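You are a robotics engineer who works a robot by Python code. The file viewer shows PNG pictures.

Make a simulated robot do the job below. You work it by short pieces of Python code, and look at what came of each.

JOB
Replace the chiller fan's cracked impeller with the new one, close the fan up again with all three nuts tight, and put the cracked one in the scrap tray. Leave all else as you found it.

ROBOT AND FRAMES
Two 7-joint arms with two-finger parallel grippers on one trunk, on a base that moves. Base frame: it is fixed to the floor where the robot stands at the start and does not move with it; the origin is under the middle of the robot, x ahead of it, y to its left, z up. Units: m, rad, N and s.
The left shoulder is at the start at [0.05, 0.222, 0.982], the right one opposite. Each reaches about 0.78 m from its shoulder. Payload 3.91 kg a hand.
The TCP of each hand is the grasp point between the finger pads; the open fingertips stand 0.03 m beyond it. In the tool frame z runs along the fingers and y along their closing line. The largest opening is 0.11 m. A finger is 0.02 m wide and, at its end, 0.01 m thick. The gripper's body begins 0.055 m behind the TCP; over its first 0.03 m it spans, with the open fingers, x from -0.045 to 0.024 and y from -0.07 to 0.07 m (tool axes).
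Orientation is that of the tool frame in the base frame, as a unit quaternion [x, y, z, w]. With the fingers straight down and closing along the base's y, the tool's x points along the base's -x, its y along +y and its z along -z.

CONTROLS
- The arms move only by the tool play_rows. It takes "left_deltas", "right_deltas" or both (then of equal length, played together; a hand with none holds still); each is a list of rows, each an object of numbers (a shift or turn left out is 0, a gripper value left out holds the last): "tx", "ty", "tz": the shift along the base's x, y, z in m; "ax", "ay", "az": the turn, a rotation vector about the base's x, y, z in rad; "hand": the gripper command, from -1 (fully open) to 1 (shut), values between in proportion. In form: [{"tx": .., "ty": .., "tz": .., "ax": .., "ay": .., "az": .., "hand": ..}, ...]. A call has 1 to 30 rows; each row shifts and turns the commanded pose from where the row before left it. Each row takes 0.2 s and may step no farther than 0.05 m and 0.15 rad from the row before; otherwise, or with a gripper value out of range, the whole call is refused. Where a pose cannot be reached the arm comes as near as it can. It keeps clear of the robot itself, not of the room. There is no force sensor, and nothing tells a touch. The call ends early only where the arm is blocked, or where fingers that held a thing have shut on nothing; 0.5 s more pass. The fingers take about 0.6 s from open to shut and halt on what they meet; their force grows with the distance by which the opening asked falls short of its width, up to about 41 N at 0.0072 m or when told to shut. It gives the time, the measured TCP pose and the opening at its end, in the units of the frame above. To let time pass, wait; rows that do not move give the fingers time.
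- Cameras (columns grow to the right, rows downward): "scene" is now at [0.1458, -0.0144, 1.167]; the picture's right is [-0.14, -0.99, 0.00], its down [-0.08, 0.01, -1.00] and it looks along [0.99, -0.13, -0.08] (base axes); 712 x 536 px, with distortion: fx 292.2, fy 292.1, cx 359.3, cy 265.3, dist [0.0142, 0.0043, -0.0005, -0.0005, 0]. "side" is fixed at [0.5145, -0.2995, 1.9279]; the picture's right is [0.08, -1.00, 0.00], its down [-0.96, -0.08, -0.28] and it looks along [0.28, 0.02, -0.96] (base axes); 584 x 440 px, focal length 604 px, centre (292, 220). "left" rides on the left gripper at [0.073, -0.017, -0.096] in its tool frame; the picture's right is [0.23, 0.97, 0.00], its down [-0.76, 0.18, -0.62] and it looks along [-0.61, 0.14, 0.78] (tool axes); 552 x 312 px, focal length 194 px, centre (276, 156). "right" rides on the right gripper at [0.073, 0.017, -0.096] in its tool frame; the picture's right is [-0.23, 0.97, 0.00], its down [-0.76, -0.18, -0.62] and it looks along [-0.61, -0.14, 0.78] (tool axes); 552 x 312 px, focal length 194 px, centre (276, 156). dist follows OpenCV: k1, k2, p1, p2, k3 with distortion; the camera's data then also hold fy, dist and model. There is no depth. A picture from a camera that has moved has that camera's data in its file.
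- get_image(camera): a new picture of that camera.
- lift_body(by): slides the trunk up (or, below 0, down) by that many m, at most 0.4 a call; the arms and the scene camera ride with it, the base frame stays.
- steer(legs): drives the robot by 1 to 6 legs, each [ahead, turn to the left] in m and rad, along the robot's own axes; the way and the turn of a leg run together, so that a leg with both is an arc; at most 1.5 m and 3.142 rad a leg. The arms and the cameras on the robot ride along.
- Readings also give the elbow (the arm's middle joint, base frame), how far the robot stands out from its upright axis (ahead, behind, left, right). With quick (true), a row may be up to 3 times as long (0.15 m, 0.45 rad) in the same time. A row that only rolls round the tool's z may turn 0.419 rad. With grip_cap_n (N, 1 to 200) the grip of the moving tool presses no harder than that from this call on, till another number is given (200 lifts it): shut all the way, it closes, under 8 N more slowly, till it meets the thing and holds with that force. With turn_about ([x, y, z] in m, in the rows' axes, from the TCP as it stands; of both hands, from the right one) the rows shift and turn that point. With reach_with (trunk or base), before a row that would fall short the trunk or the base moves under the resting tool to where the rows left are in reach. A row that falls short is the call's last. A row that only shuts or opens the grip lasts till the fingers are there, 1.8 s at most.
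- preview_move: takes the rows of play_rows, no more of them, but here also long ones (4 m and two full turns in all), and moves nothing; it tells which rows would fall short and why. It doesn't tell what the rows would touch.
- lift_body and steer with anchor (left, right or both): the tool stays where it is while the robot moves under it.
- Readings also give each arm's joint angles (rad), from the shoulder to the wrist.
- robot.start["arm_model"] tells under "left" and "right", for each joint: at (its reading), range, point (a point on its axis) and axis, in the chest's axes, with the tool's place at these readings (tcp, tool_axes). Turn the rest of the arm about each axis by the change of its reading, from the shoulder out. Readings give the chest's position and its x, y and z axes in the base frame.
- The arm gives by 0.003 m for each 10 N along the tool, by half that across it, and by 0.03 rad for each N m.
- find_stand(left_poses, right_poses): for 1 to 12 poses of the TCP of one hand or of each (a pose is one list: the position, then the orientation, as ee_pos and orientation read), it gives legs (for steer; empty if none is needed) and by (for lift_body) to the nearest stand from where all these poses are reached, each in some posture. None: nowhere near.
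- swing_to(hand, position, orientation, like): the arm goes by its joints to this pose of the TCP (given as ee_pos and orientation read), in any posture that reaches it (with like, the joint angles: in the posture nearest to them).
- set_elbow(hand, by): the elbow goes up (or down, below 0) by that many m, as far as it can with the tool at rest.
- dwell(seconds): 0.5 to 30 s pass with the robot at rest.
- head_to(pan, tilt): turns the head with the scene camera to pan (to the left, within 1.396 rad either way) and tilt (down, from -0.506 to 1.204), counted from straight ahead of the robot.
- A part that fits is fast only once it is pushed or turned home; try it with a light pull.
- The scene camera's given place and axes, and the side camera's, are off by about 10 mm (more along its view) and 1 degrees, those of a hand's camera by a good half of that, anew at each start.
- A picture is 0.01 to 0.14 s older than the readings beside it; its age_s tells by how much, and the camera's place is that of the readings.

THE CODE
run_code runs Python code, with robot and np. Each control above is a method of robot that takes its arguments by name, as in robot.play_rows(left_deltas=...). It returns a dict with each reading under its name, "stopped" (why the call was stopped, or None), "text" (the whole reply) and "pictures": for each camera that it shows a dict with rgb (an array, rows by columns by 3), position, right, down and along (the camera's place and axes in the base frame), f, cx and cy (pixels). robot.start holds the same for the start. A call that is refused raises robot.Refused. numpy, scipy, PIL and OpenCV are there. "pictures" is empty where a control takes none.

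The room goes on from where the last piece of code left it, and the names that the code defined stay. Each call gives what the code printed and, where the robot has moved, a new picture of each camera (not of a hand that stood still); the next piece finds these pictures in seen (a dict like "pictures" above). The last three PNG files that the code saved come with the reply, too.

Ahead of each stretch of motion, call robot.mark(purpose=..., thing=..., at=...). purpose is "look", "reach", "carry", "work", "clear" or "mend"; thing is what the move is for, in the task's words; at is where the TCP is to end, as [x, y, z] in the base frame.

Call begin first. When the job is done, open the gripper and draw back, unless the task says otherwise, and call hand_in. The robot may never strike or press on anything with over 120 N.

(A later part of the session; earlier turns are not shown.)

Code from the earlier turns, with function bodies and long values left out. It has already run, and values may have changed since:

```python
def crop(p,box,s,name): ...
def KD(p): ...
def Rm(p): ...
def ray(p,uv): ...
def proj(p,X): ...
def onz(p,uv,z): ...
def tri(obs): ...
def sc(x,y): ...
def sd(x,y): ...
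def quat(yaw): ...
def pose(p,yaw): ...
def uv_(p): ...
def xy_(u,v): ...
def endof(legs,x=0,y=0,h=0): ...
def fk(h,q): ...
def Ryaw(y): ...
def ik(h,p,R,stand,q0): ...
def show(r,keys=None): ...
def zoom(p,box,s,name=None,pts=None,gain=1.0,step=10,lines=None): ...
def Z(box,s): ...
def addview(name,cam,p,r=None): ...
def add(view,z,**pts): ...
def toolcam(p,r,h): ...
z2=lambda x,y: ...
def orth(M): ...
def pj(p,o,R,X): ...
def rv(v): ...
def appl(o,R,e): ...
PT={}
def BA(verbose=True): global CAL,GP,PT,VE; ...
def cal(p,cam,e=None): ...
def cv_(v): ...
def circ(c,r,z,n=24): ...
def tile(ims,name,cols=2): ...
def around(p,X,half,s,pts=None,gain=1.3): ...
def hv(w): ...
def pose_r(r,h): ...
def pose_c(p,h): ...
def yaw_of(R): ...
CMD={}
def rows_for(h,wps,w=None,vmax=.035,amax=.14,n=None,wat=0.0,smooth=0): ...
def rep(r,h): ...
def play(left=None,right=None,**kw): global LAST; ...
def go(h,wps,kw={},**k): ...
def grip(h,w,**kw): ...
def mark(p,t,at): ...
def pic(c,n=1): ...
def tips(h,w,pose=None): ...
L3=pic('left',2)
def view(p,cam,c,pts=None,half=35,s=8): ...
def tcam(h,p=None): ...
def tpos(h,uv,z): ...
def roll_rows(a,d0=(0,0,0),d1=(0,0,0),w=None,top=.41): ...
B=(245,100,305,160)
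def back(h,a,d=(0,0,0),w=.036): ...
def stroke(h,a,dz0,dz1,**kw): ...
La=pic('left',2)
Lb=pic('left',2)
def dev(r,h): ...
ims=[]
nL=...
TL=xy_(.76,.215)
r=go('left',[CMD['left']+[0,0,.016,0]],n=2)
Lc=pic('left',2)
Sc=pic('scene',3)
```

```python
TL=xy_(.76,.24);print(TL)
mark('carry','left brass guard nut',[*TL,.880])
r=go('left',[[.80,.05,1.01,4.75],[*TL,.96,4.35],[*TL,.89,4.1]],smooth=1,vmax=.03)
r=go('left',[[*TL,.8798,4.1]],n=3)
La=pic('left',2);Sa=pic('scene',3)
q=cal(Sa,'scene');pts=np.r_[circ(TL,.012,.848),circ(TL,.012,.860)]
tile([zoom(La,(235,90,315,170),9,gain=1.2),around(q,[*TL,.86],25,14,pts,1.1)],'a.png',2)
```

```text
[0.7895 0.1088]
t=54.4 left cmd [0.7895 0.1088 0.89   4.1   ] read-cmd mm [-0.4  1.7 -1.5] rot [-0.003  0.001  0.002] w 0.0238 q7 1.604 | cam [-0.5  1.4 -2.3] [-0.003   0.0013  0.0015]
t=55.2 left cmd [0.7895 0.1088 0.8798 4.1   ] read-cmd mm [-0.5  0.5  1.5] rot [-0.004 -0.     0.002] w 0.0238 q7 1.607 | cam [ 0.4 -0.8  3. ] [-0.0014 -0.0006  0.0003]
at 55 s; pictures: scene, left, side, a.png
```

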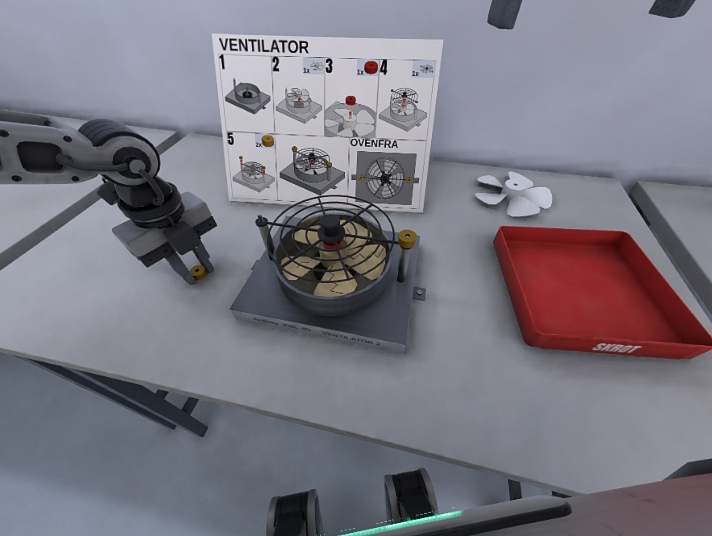

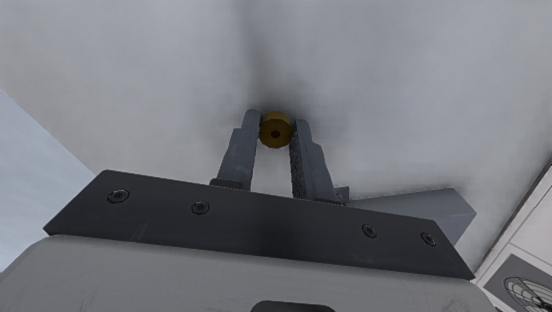

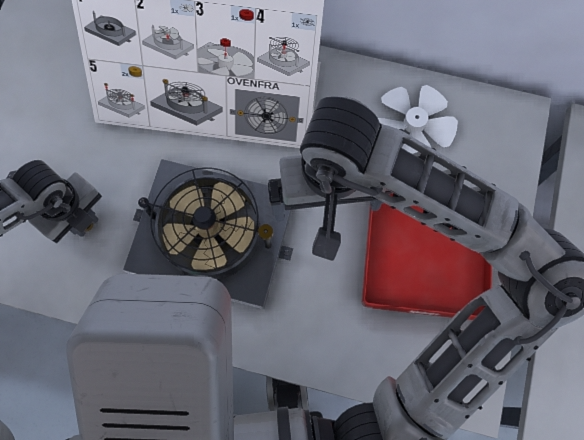

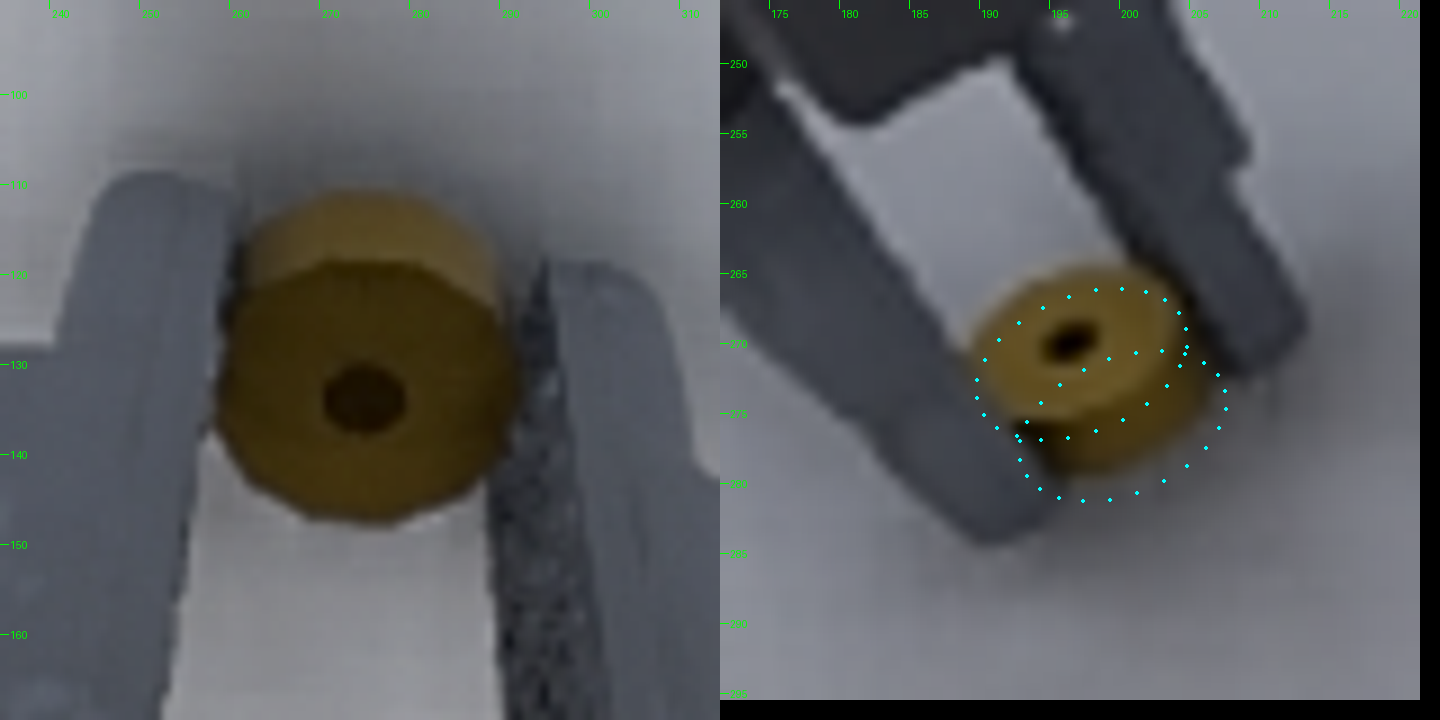

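```python
ZT=.850
mark('clear','left brass guard nut',[.79,.09,1.04])
r=play(left=[dict(hand=hv(.042))]+rows_for('left',[[*TL,.93,4.1],[.79,.09,1.04,3.6]],smooth=1))
NR=PT['nutR'].copy()
mark('reach','right brass guard nut',[*NR[:2],.993])
r=go('right',[[*NR[:2],1.02,-4.55]],w=.04,amax=.32,kw=dict(quick=True))
print(r['text'])
Ra=pic('right',3);R3=r
q=cal(Ra,'right');pts=np.r_[circ(NR,.012,NR[2]),list(PT.values())]
zoom(q,(220,50,340,160),10,'a.png',proj(q,pts),1.4)
zoom(q,(310,0,550,190),6,'b.png',proj(q,pts),1.4)
```

```text
t=57.5 left cmd [0.79 0.09 1.04 3.6 ] read-cmd mm [ 1.4 -0.3 -1.5] rot [ 0.     0.    -0.002] w 0.0415 q7 1.093 | cam [ 1.4 -0.3 -1.4] [-0.0019  0.0019 -0.0034]
t=61.3 right cmd [ 0.7736 -0.2329  1.02   -4.55  ] read-cmd mm [-1.5  0.5 -0.6] rot [-0.003  0.005 -0.004] w 0.04 q7 2.695 | cam [-0.1  0.4 -1.8] [-0.0012  0.0054 -0.0036]
time: 61.3
left_ee_pos: [0.7915, 0.0897, 1.0383]
left_orientation: [0.974, 0.227, 0.0, 0.0]
left_width: 0.0415
left_joint angles: [2.075, 0.681, -1.998, 1.62, -1.187, 1.466, 1.094]
left_elbow: [0.5485, 0.2429, 1.2486]
right_ee_pos: [0.7721, -0.2324, 1.0194]
right_orientation: [0.761, -0.649, -0.001, 0.003]
right_width: 0.04
right_joint angles: [2.347, 0.471, -2.276, 1.943, -0.977, 1.127, 2.695]
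right_elbow: [0.6806, -0.4787, 1.3207]
right joints allow a turn about the tool's z of: [0.524, -5.934]
trunk travel left (down, up): [-0.384, 0.099]
robot x, y, heading: [0.3648, -0.1954, 0.201]
stands out: [0.566, 0.293, 0.467, 0.414]
chest position: [0.3661, -0.1939, 1.1415]
chest axes: [[0.9803, 0.1974, 0.0], [-0.1974, 0.9803, 0.0001], [0.0, 0.0, 1.0]]
head pan, tilt: [-0.152, 0.852]
at 61 s; pictures: scene, right, left, side, a.png, b.png
```

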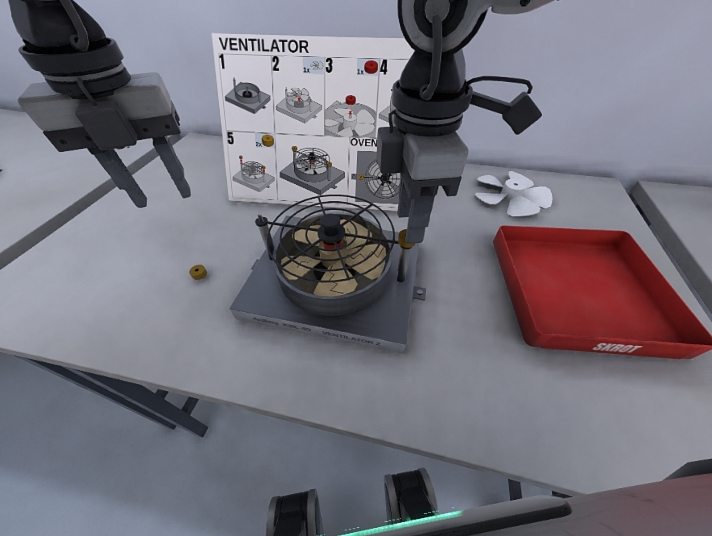

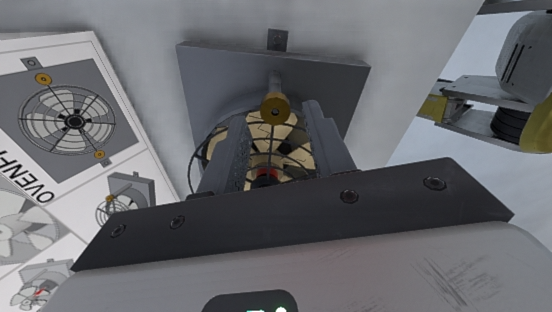

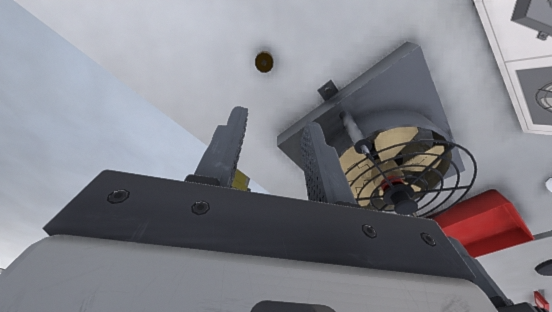

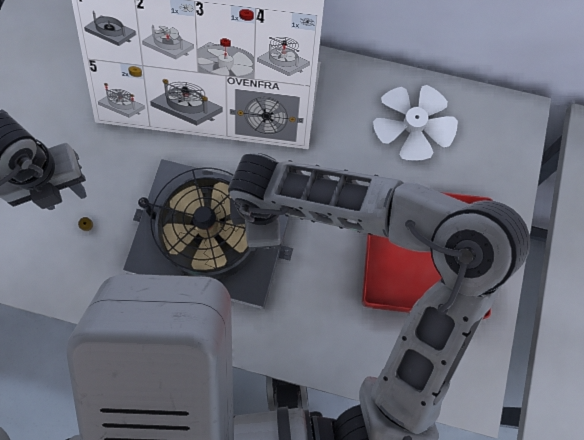

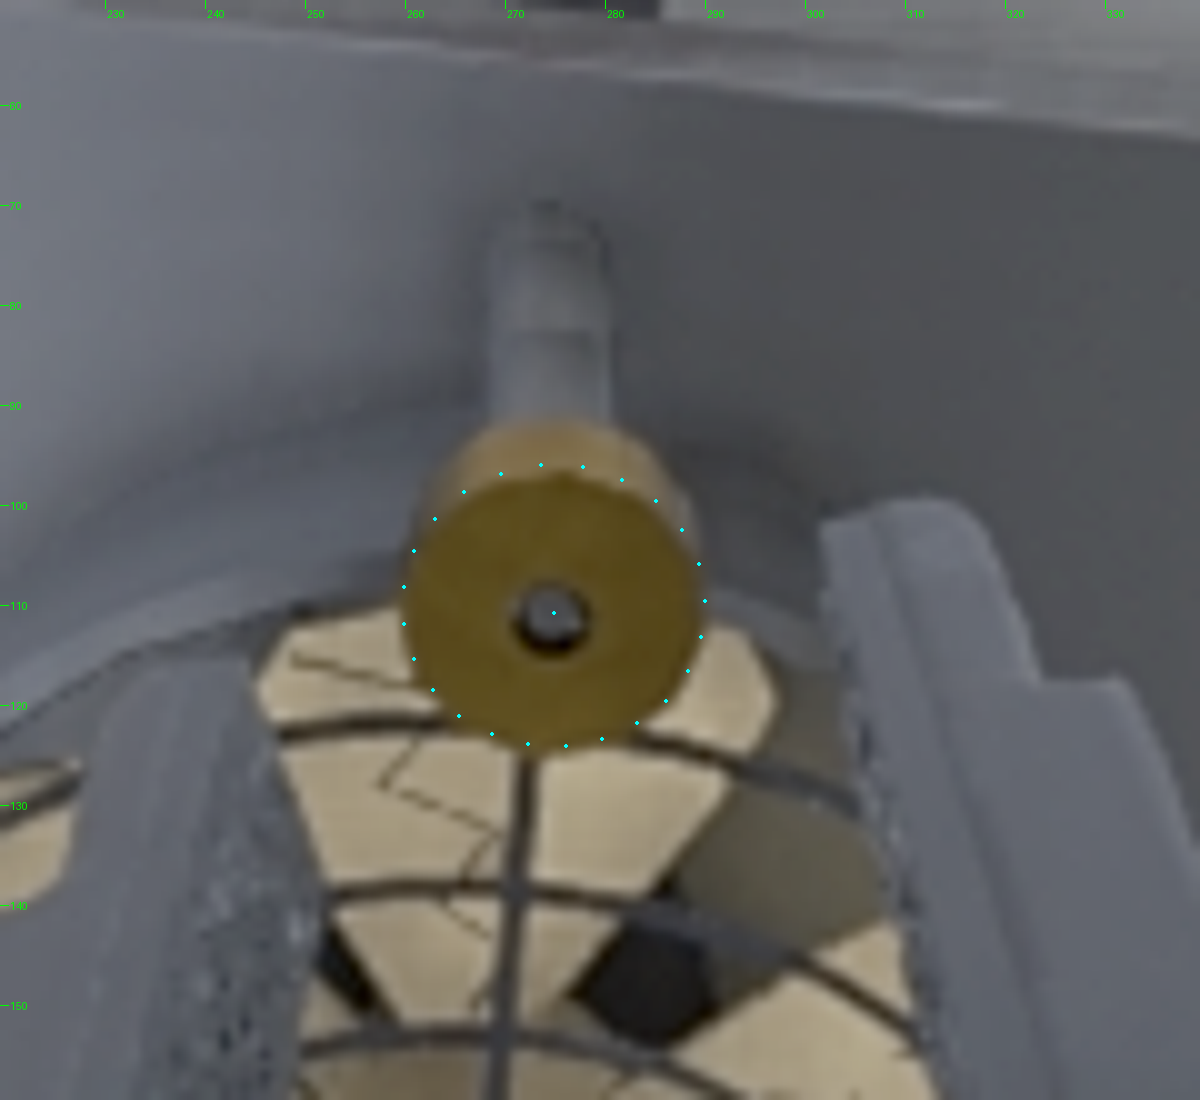

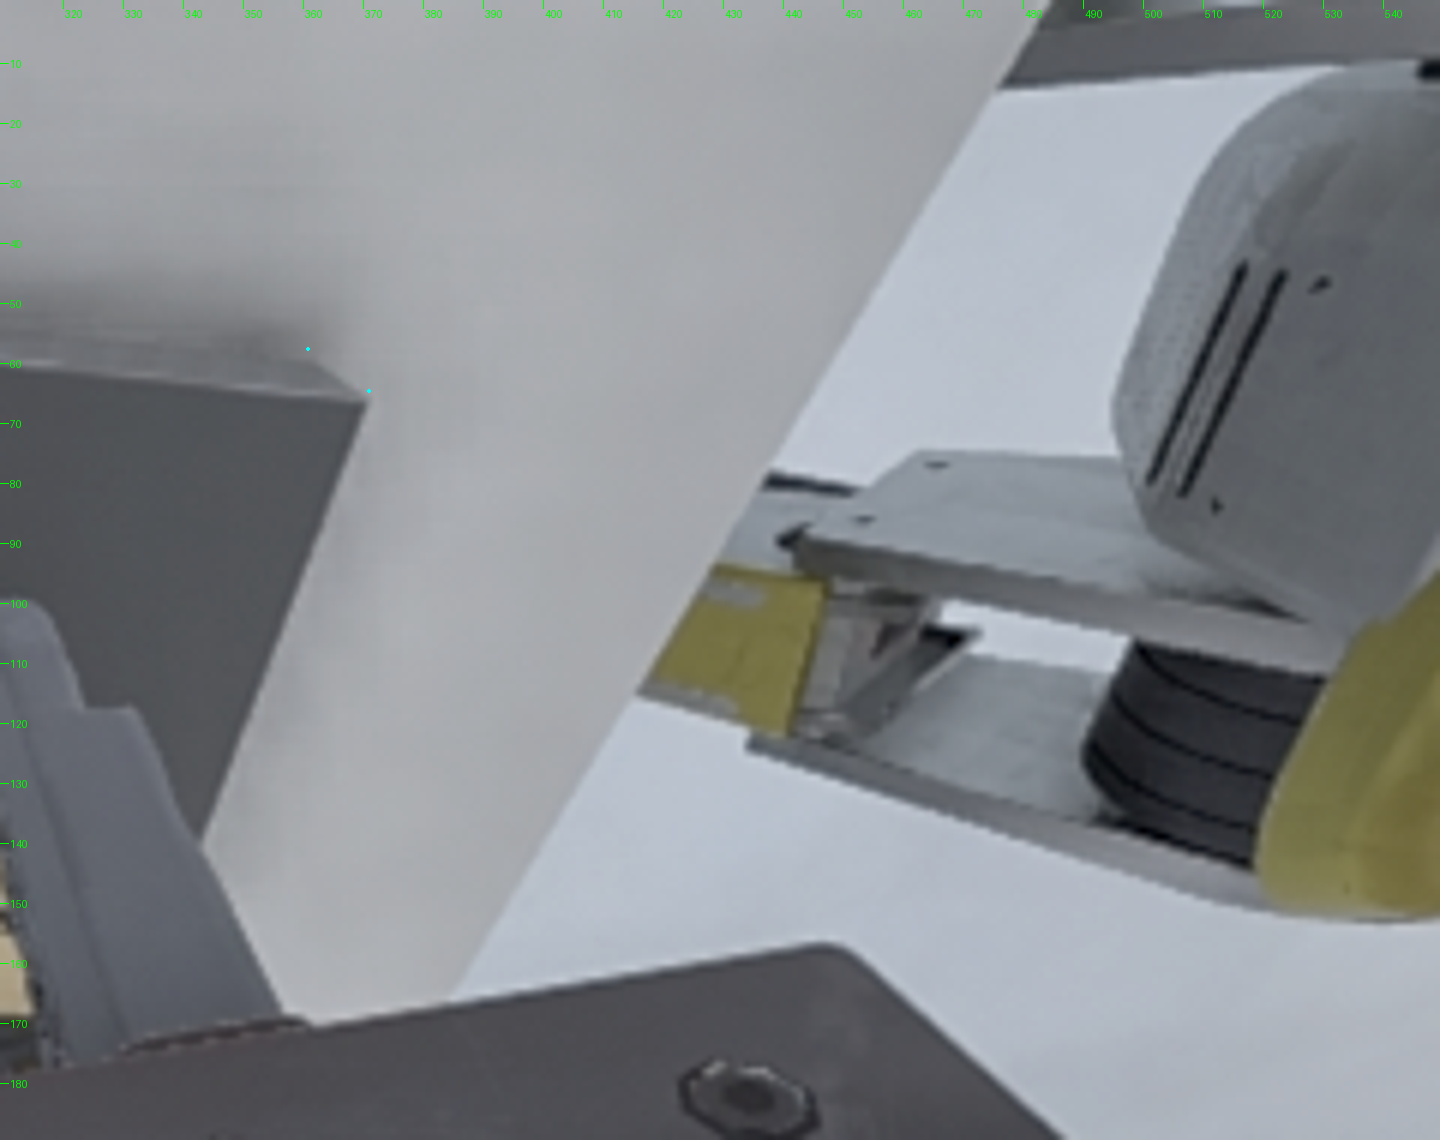

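```python
R3p=Ra;L7=pic('left',3);R7=r
print(onz(cal(Ra,'right'),(274.6,111.5),.973))
r=go('right',[[.7741,-.2328,.994,-4.68]],vmax=.015)
Rb=pic('right',2)
mark('work','right brass guard nut',CMD['right'])
r=stroke('right',5.8,.001,.002);Rc=pic('right',2);print(r['text'])
BR_=(245,95,305,155)
tile([zoom(Rb,BR_,9,gain=1.5),zoom(Rc,BR_,9,gain=1.5)],'a.png',2)
q=cal(R3p,'right');zoom(q,(0,20,220,190),6,'b.png',proj(q,list(PT.values())),1.2)
q=cal(L7,'left');zoom(q,(240,20,552,220),5,'c.png',proj(q,list(PT.values())),1.2)
```

```text
[ 0.7738 -0.2326  0.973 ]
t=62.3 right cmd [ 0.7741 -0.2328  0.994  -4.68  ] read-cmd mm [-1.9 -0.1 -1.4] rot [-0.003  0.006 -0.001] w 0.04 q7 2.834 | cam [-1.2 -0.6 -1.6] [-0.0031  0.0045 -0.0022]
t=66.4 right cmd [ 0.7741 -0.2328  0.997   1.12  ] read-cmd mm [-1.3  0.2 -4.1] rot [0.002 0.001 0.004] w 0.022 q7 -2.787 | cam [-1.   0.1 -2.6] [0.0012 0.0031 0.0035]
time: 66.4
left_ee_pos: [0.7928, 0.0907, 1.038]
left_orientation: [0.974, 0.227, -0.001, 0.001]
left_width: 0.0415
left_joint angles: [2.075, 0.681, -1.998, 1.62, -1.187, 1.466, 1.094]
left_elbow: [0.5499, 0.2448, 1.2536]
right_ee_pos: [0.7728, -0.2326, 0.9929]
right_orientation: [-0.533, 0.846, 0.001, 0.0]
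right_width: 0.022
right_joint angles: [1.854, 0.656, -1.756, 1.965, -1.367, 1.475, -2.787]
right_elbow: [0.7272, -0.519, 1.2058]
right joints allow a turn about the tool's z of: [6.109, -0.175]
trunk travel left (down, up): [-0.384, 0.099]
robot x, y, heading: [0.3648, -0.1953, 0.201]
stands out: [0.567, 0.293, 0.468, 0.45]
chest position: [0.3666, -0.1934, 1.1417]
chest axes: [[0.9803, 0.1976, -0.0007], [-0.1976, 0.9803, -0.0003], [0.0006, 0.0005, 1.0]]
head pan, tilt: [-0.152, 0.852]
at 66 s; pictures: scene, right, side, a.png, b.png, c.png
```

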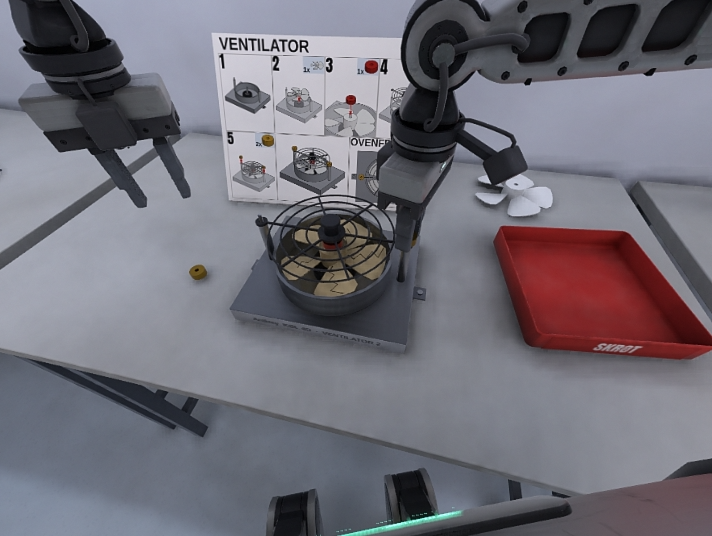

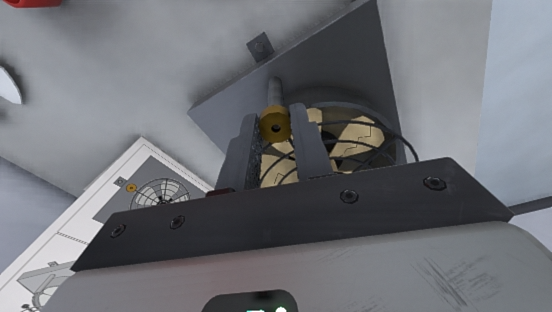

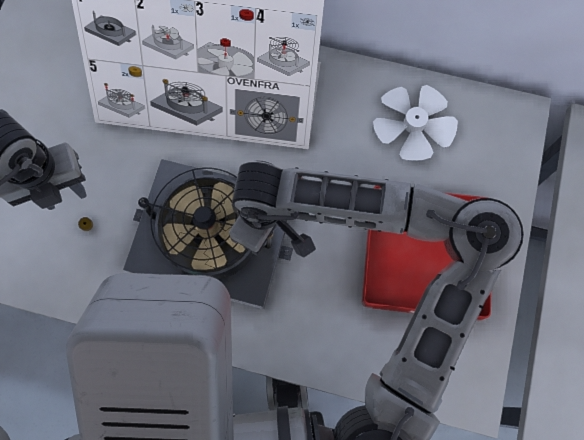

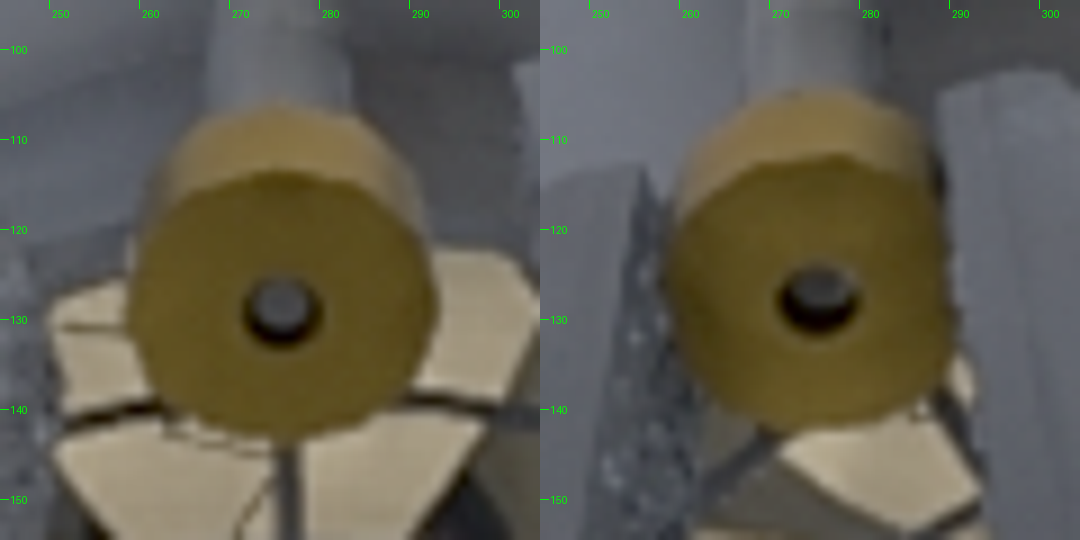

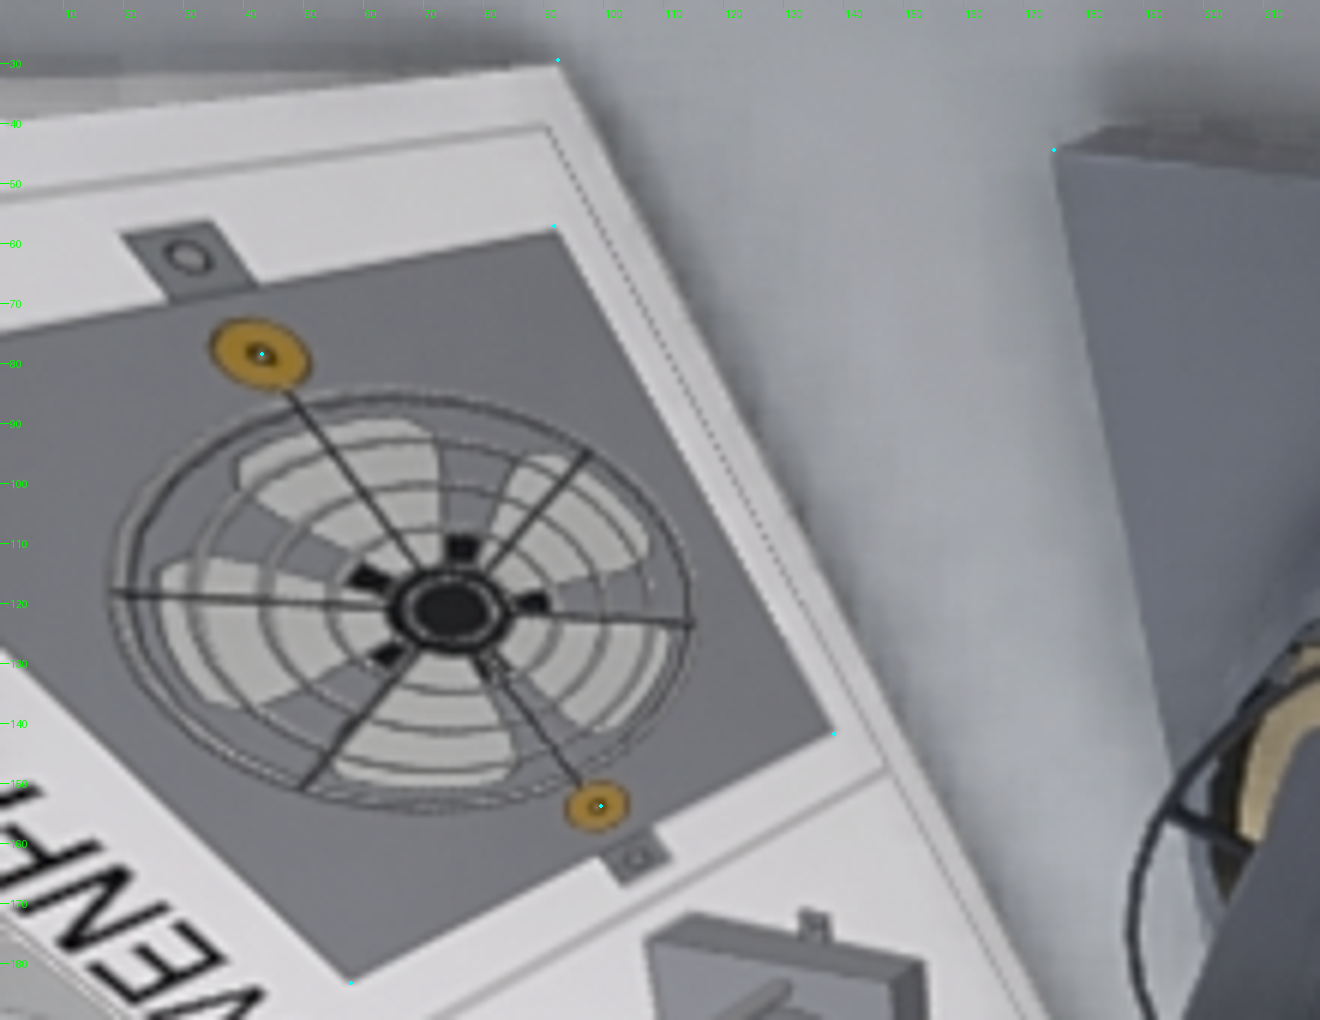

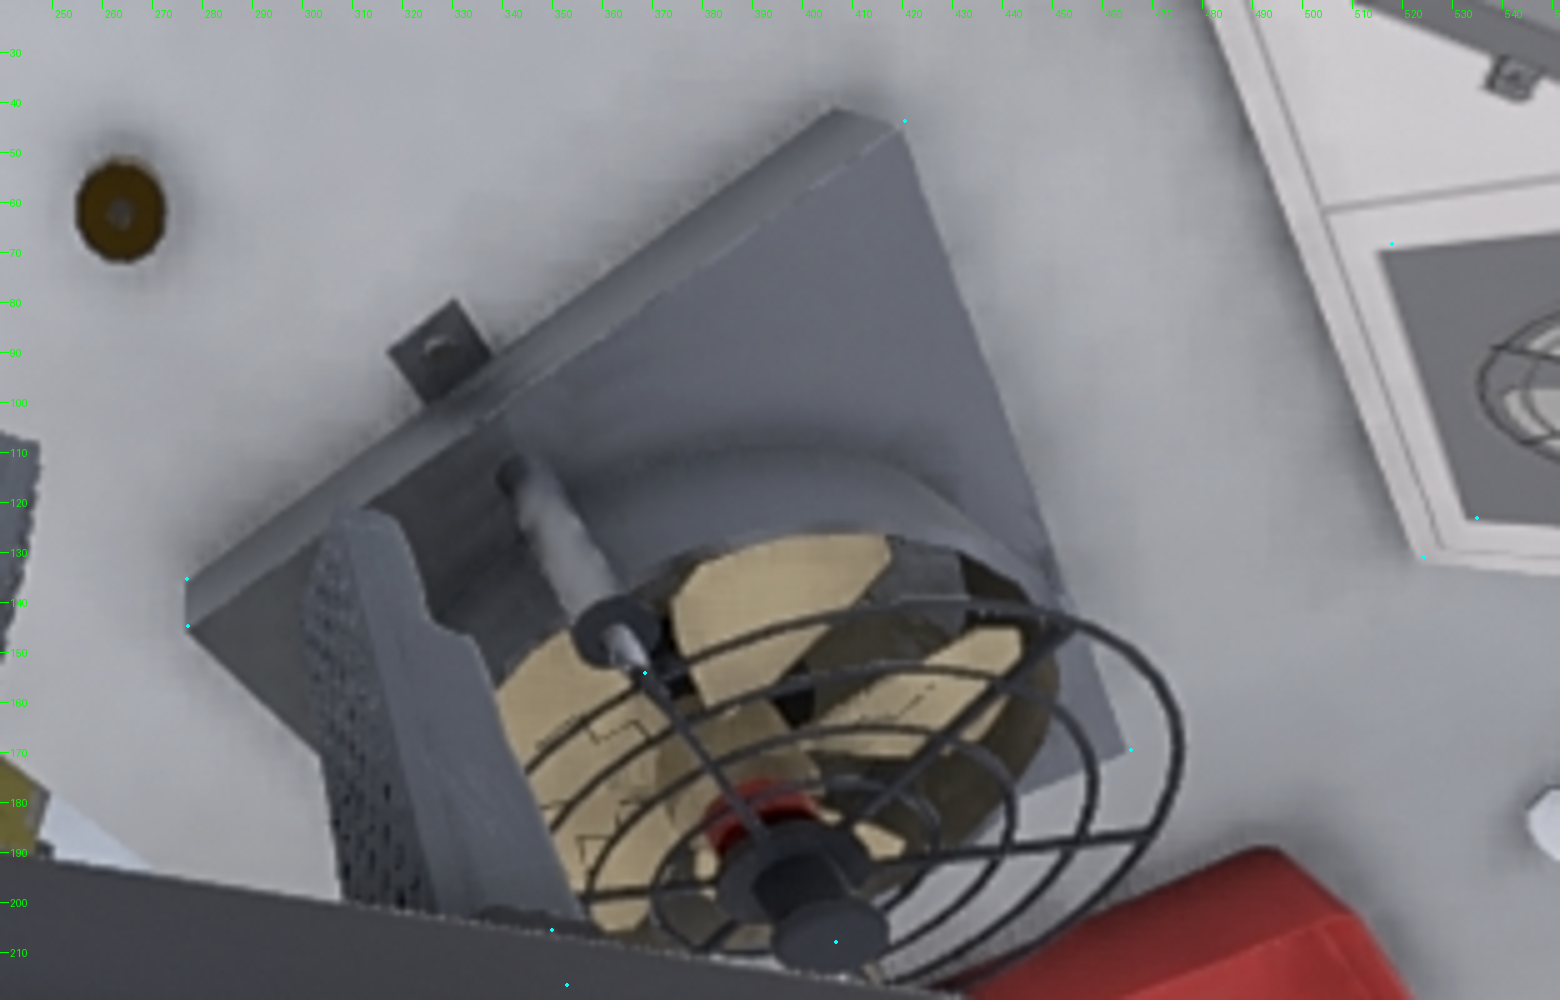

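```python
addview('R3','right',R3p,R3);addview('L7','left',L7,R7)
add('R3',Z((220,50),10),nutR=(552,620));add('R3',Z((310,0),6),FR=(368,402))
add('R3',Z((0,20),6),cBR=(558,63),gBR=(555,229),oR=(261,354),oL=(598,806),gBL=(834,732),gTL=(351,982),BR=(1054,152))
add('L7',Z((240,20),5),FL=(186,629),BL=(900,124),BR=(1126,750),gBL=(1377,250),gBR=(1467,520),cBR=(1418,562),knob=(831,936))
BA()
print(tpos('right',(275.9,129.0),.020),tpos('right',(275.4,127.6),.020))
ims=[]
for i in range(4):
    r=back('right',-5.8,(0,0,-.0021));ims.append(zoom(pic('right'),BR_,7,gain=1.5))
    r=stroke('right',5.8,.001,.002);ims.append(zoom(pic('right'),BR_,7,gain=1.5))
    if dev(r,'right')[2]>-2.0: print('free?');break
tile(ims,'a.png',4)
```

```text
rms 0.47209603789489407
scene [-0.0002  0.0116 -0.0046 -0.0004 -0.0021  0.0026] [0.0007 0.0008 0.0007 0.0017 0.0015 0.0013]
side [-0.0037 -0.0068 -0.0078 -0.0053  0.0012 -0.0022] [0.0034 0.0039 0.0021 0.0036 0.0033 0.002 ]
left [ 0.0019  0.0026  0.0013  0.0053 -0.0117  0.001 ] [0.0002 0.0004 0.0007 0.0016 0.0013 0.0012]
right [ 0.0002  0.0057  0.003   0.0023 -0.0018  0.006 ] [0.0003 0.0004 0.0007 0.0017 0.0015 0.0012]
[ 0.0096  0.0301  0.0008  0.0227 -0.0636  0.0253  0.0462]
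BL [ 0.9219 -0.0184  0.8778] [0.0005 0.0005 0.0008]
BR [ 0.8766 -0.273   0.8778] [0.0005 0.0005 0.0008]
FL [0.7067 0.0194 0.8778] [0.0005 0.0005 0.0008]
FLb [0.7067 0.0196 0.8492] [0.0012 0.0007 0.0013]
FR [ 0.6622 -0.235   0.8778] [0.0005 0.0005 0.0008]
FRb [ 0.6636 -0.2367  0.8479] [0.0011 0.0007 0.0014]
cBL [0.9962 0.1284 0.8536] [0.0011 0.0008 0.0011]
cBR [ 0.9745 -0.2918  0.8537] [0.0008 0.0006 0.0011]
cTL [1.1465 0.1198 1.1135] [0.0049 0.0019 0.0013]
cTR [ 1.1226 -0.2994  1.1135] [0.0052 0.0013 0.0014]
gBL [ 0.989  -0.149   0.8665] [0.0007 0.0006 0.001 ]
gBR [ 0.9826 -0.2665  0.8665] [0.0008 0.0006 0.0011]
gTL [ 1.0393 -0.1512  0.9518] [0.0012 0.0007 0.0012]
gTR [ 1.0324 -0.269   0.9524] [0.0011 0.0007 0.0013]
knob [ 0.7916 -0.1264  0.9792] [0.0004 0.0004 0.0008]
new [ 1.0486 -0.4944  0.8776] [0.0016 0.0012 0.0018]
nutL [ 0.8106 -0.0203  0.9726] [0.0004 0.0004 0.0008]
nutR [ 0.7733 -0.2327  0.9725] [0.0004 0.0004 0.0008]
oL [ 1.0134 -0.1602  0.9089] [0.001  0.0006 0.0012]
oR [ 1.0081 -0.2577  0.9094] [0.001  0.0006 0.0012]
[-0.0012  0.0001  0.02  ] [-0.    0.    0.02]
t=70.5 right cmd [ 0.7741 -0.2328  0.9949 -4.68  ] read-cmd mm [-1.6 -0.2 -1.7] rot [-0.001 -0.001 -0.001] w 0.0361 q7 2.848 | cam [-2.4  2.  -0.4] [ 0.0018 -0.0003 -0.0003]
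t=74.5 right cmd [ 0.7741 -0.2328  0.9979  1.12  ] read-cmd mm [-1.   1.  -3.7] rot [ 0.001 -0.002  0.004] w 0.0237 q7 -2.787 | cam [-0.8  1.  -1.6] [ 0.0027 -0.0028  0.0035]
t=78.5 right cmd [ 0.7741 -0.2328  0.9958 -4.68  ] read-cmd mm [-1.9  0.3 -2.5] rot [-0.     0.003 -0.004] w 0.0355 q7 2.847 | cam [-2.2  1.3 -2.2] [-0.0006  0.0016 -0.0031]
t=82.5 right cmd [ 0.7741 -0.2328  0.9988  1.12  ] read-cmd mm [-1.8  0.5 -3.3] rot [0.004 0.    0.002] w 0.023 q7 -2.786 | cam [-0.9  0.4 -3.4] [0.0038 0.0004 0.0036]
t=86.6 right cmd [ 0.7741 -0.2328  0.9967 -4.68  ] read-cmd mm [-1.  -0.5 -1.9] rot [ 0.    -0.003 -0.001] w 0.0359 q7 2.845 | cam [-0.7  0.  -2.3] [ 0.0013 -0.0017 -0.002 ]
t=90.6 right cmd [ 0.7741 -0.2328  0.9997  1.12  ] read-cmd mm [-0.4  0.3 -4.5] rot [0.002 0.001 0.004] w 0.0222 q7 -2.784 | cam [-0.3  0.3 -3.7] [0.0012 0.0006 0.0024]
t=94.7 right cmd [ 0.7741 -0.2328  0.9976 -4.68  ] read-cmd mm [-1.4 -0.1 -3. ] rot [ 0.    -0.003 -0.007] w 0.0364 q7 2.852 | cam [-1.1 -0.2 -1.3] [ 0.0033 -0.0032 -0.0047]
t=98.8 right cmd [ 0.7741 -0.2328  1.0006  1.12  ] read-cmd mm [-0.9 -1.2 -1.7] rot [-0.004  0.002 -0.006] w 0.0235 q7 -2.784 | cam [-1.3  0.7 -1.5] [-0.0045  0.0009 -0.0015]
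free?
at 99 s; pictures: scene, right, side, a.png
```

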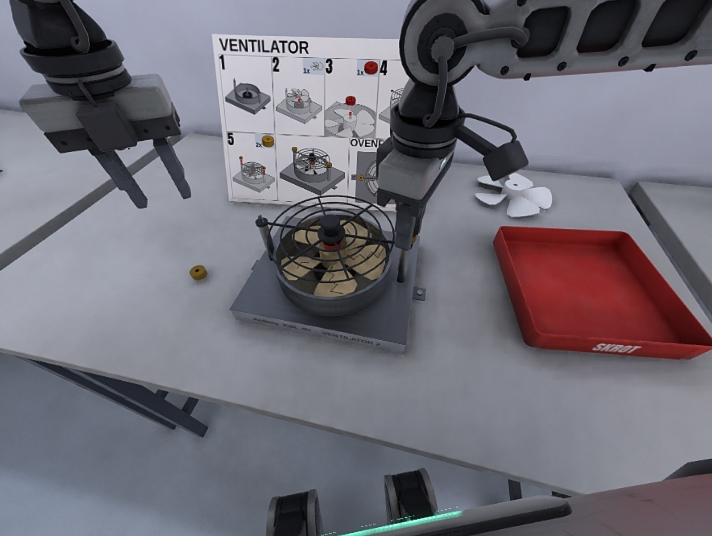

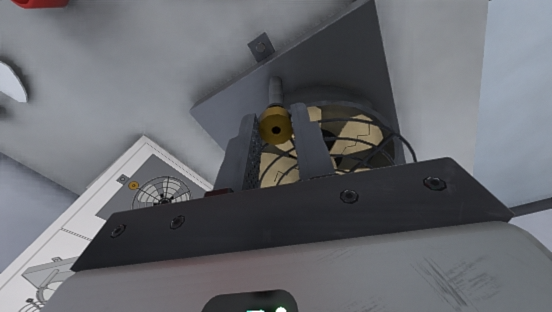

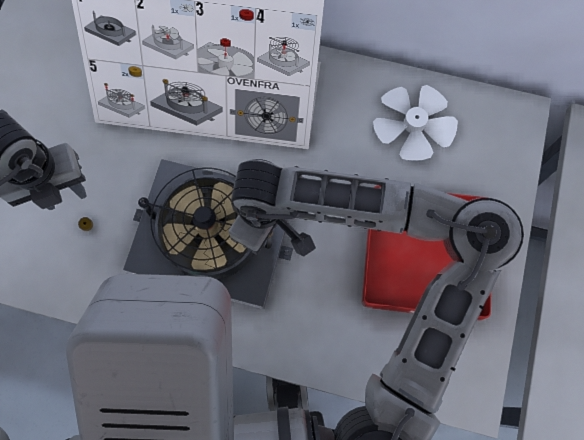

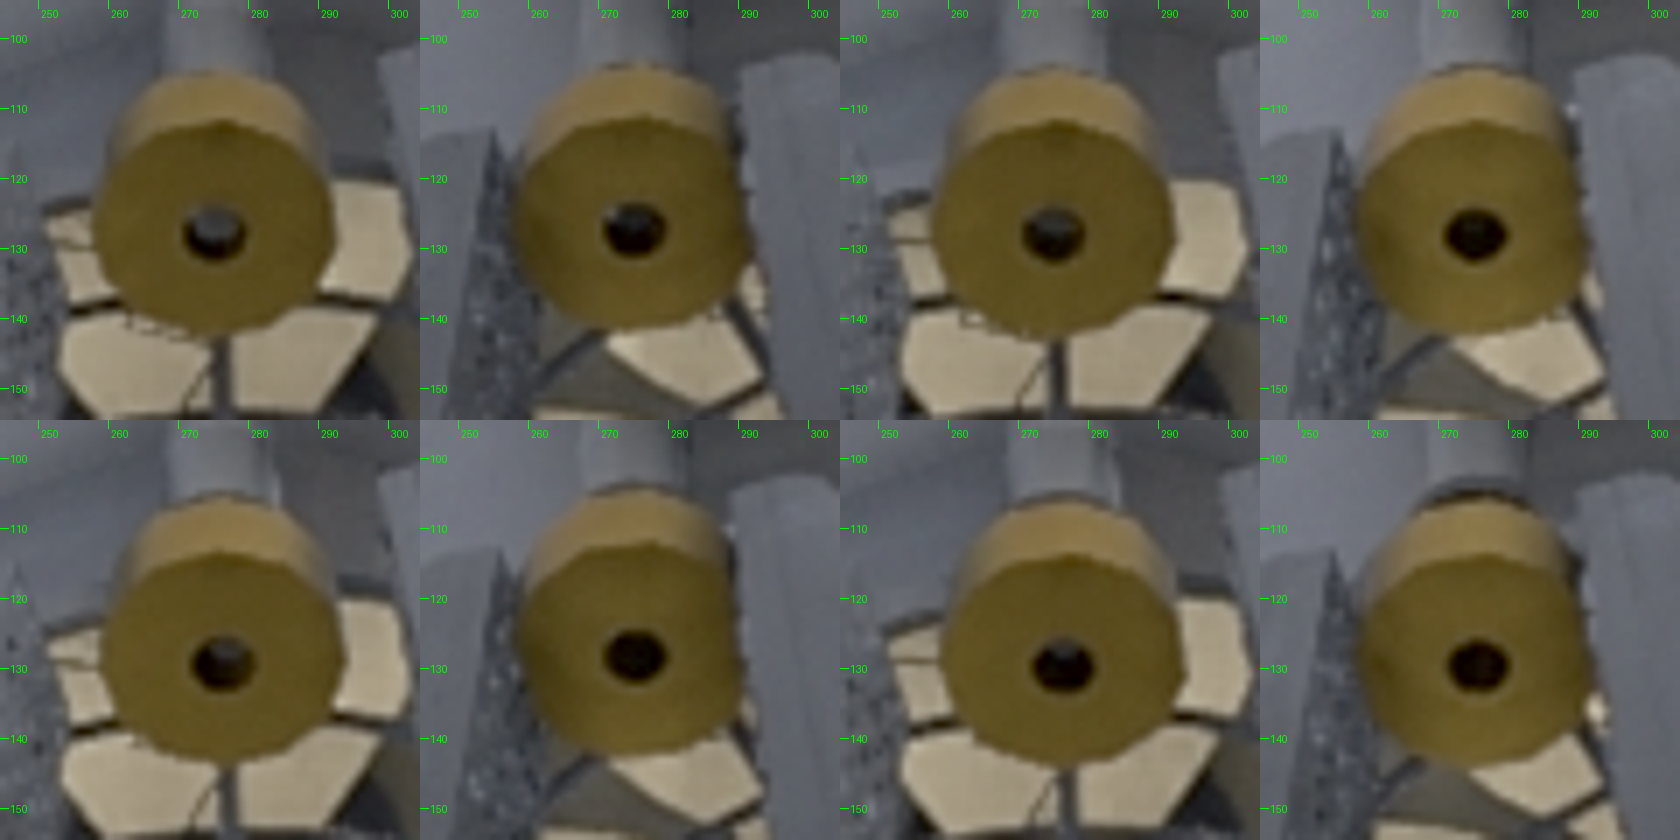

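```python
SR=np.array([.7741,-.2328]);TR=np.array([.72,-.34])
mark('carry','right brass guard nut',[*TR,.882])
r=go('right',[CMD['right']+[0,0,.005,0]],n=1)
assert dev(r,'right')[2]>-3.2
r=go('right',[[*SR,1.025,1.12],[.745,-.30,1.015,.85],[*TR,.96,.55],[*TR,.892,.45]],smooth=1,vmax=.025)
r=go('right',[[*TR,.8825,.45]],n=3)
Ra=pic('right',2);Sa=pic('scene',3)
q=cal(Sa,'scene');pts=np.r_[circ(TR-[.001,0],.012,.850),circ(TR-[.001,0],.012,.862)]
tile([zoom(Ra,(235,90,315,170),9,gain=1.2),around(q,[*TR,.86],25,14,pts,1.1)],'a.png',2)
```

```text
t=99.5 right cmd [ 0.7741 -0.2328  1.0056  1.12  ] read-cmd mm [-1.6 -0.3 -1.1] rot [-0.001  0.002 -0.006] w 0.0235 q7 -2.784 | cam [-1.4  1.1  0.4] [-0.0024  0.0014 -0.0041]
t=102.1 right cmd [ 0.72  -0.34   0.892  0.45 ] read-cmd mm [-1.9 -0.4 -2.9] rot [ 0.001  0.004 -0.002] w 0.0235 q7 -2.136 | cam [-0.9 -0.5 -2.2] [ 0.0018  0.0042 -0.0002]
t=102.9 right cmd [ 0.72   -0.34    0.8825  0.45  ] read-cmd mm [-1.  -1.1 -0.1] rot [ 0.001  0.004 -0.002] w 0.0235 q7 -2.135 | cam [1.  0.4 0.7] [-0.0012  0.0023 -0.0022]
at 103 s; pictures: scene, right, side, a.png
```

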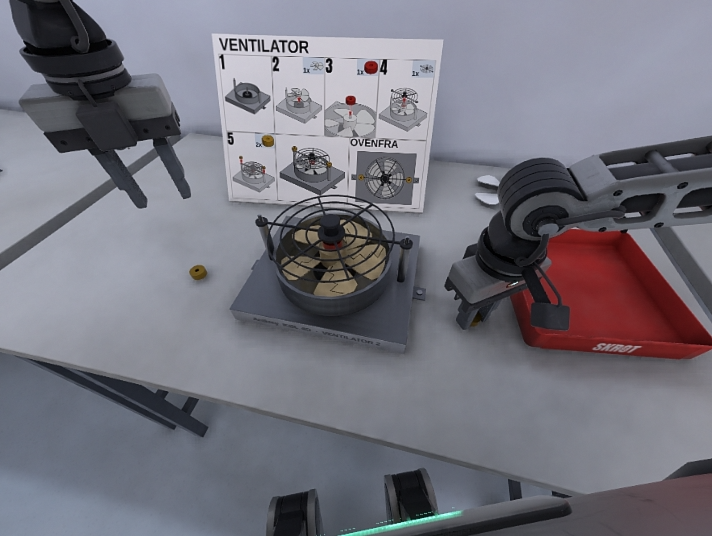

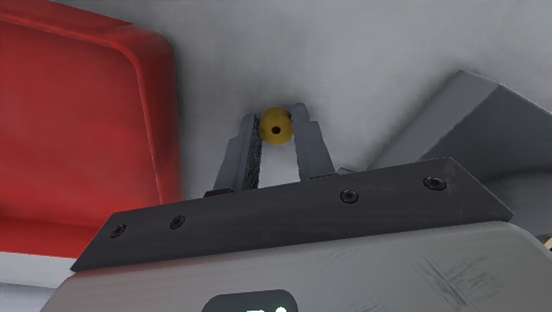

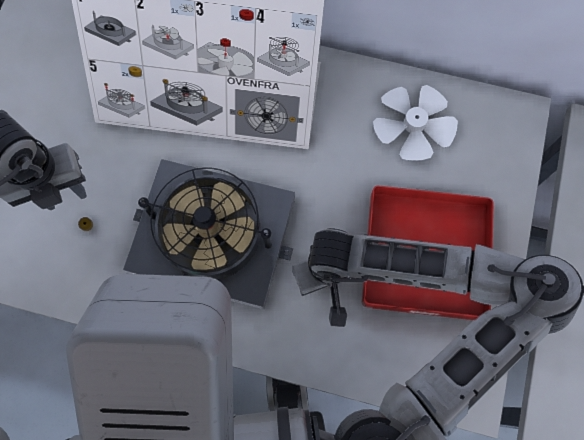

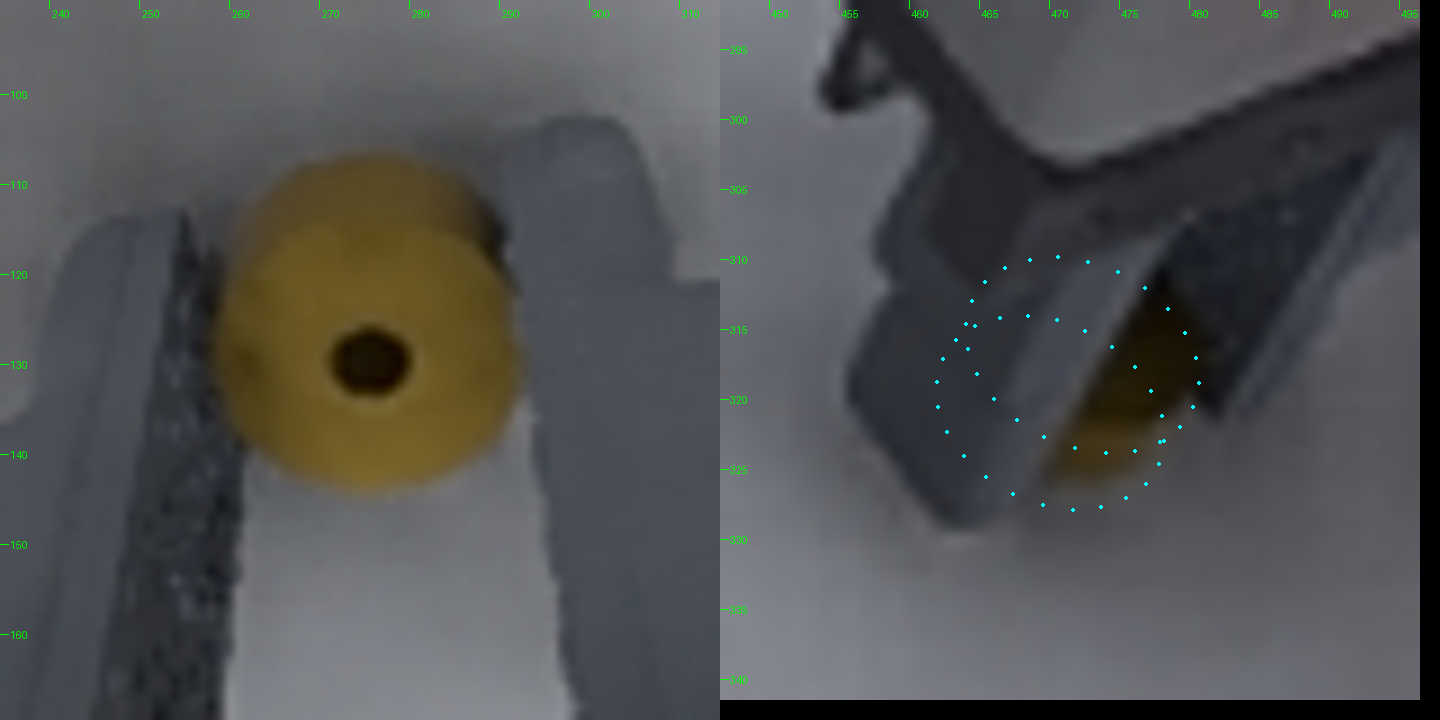

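```python
mark('clear','right brass guard nut',[.73,-.355,1.04])
r=play(right=[dict(hand=hv(.044))]+rows_for('right',[[*TR,.93,.45],[.73,-.355,1.04,.3]],smooth=1))
KN=np.array([.7919,-.1268])
mark('reach','fan guard',[*KN,.997])
r=go('left',[[.791,-.09,1.04,3.07],[*KN,1.025,2.968]],w=.046,smooth=1)
La=pic('left',3);q=cal(La,'left');pts=np.r_[circ(PT['knob'],.013,PT['knob'][2]),[PT['nutL'],PT['nutR']]]
zoom(q,(120,30,420,180),5,'a.png',proj(q,pts),1.5)
zoom(q,(240,80,310,150),12,'b.png',proj(q,pts),1.5)
```

```text
t=105.0 right cmd [ 0.73  -0.355  1.04   0.3  ] read-cmd mm [-1.4 -0.2 -0.4] rot [ 0.004  0.003 -0.001] w 0.0435 q7 -2.112 | cam [-0.5  0.4  0.5] [ 0.0018  0.0005 -0.0021]
t=107.2 left cmd [ 0.7919 -0.1268  1.025   2.968 ] read-cmd mm [-1.  -0.5 -1.8] rot [-0.002  0.    -0.003] w 0.0458 q7 0.89 | cam [-0.2 -0.6 -2.2] [-0.004  -0.0009 -0.0038]
at 107 s; pictures: scene, right, left, side, a.png, b.png
```

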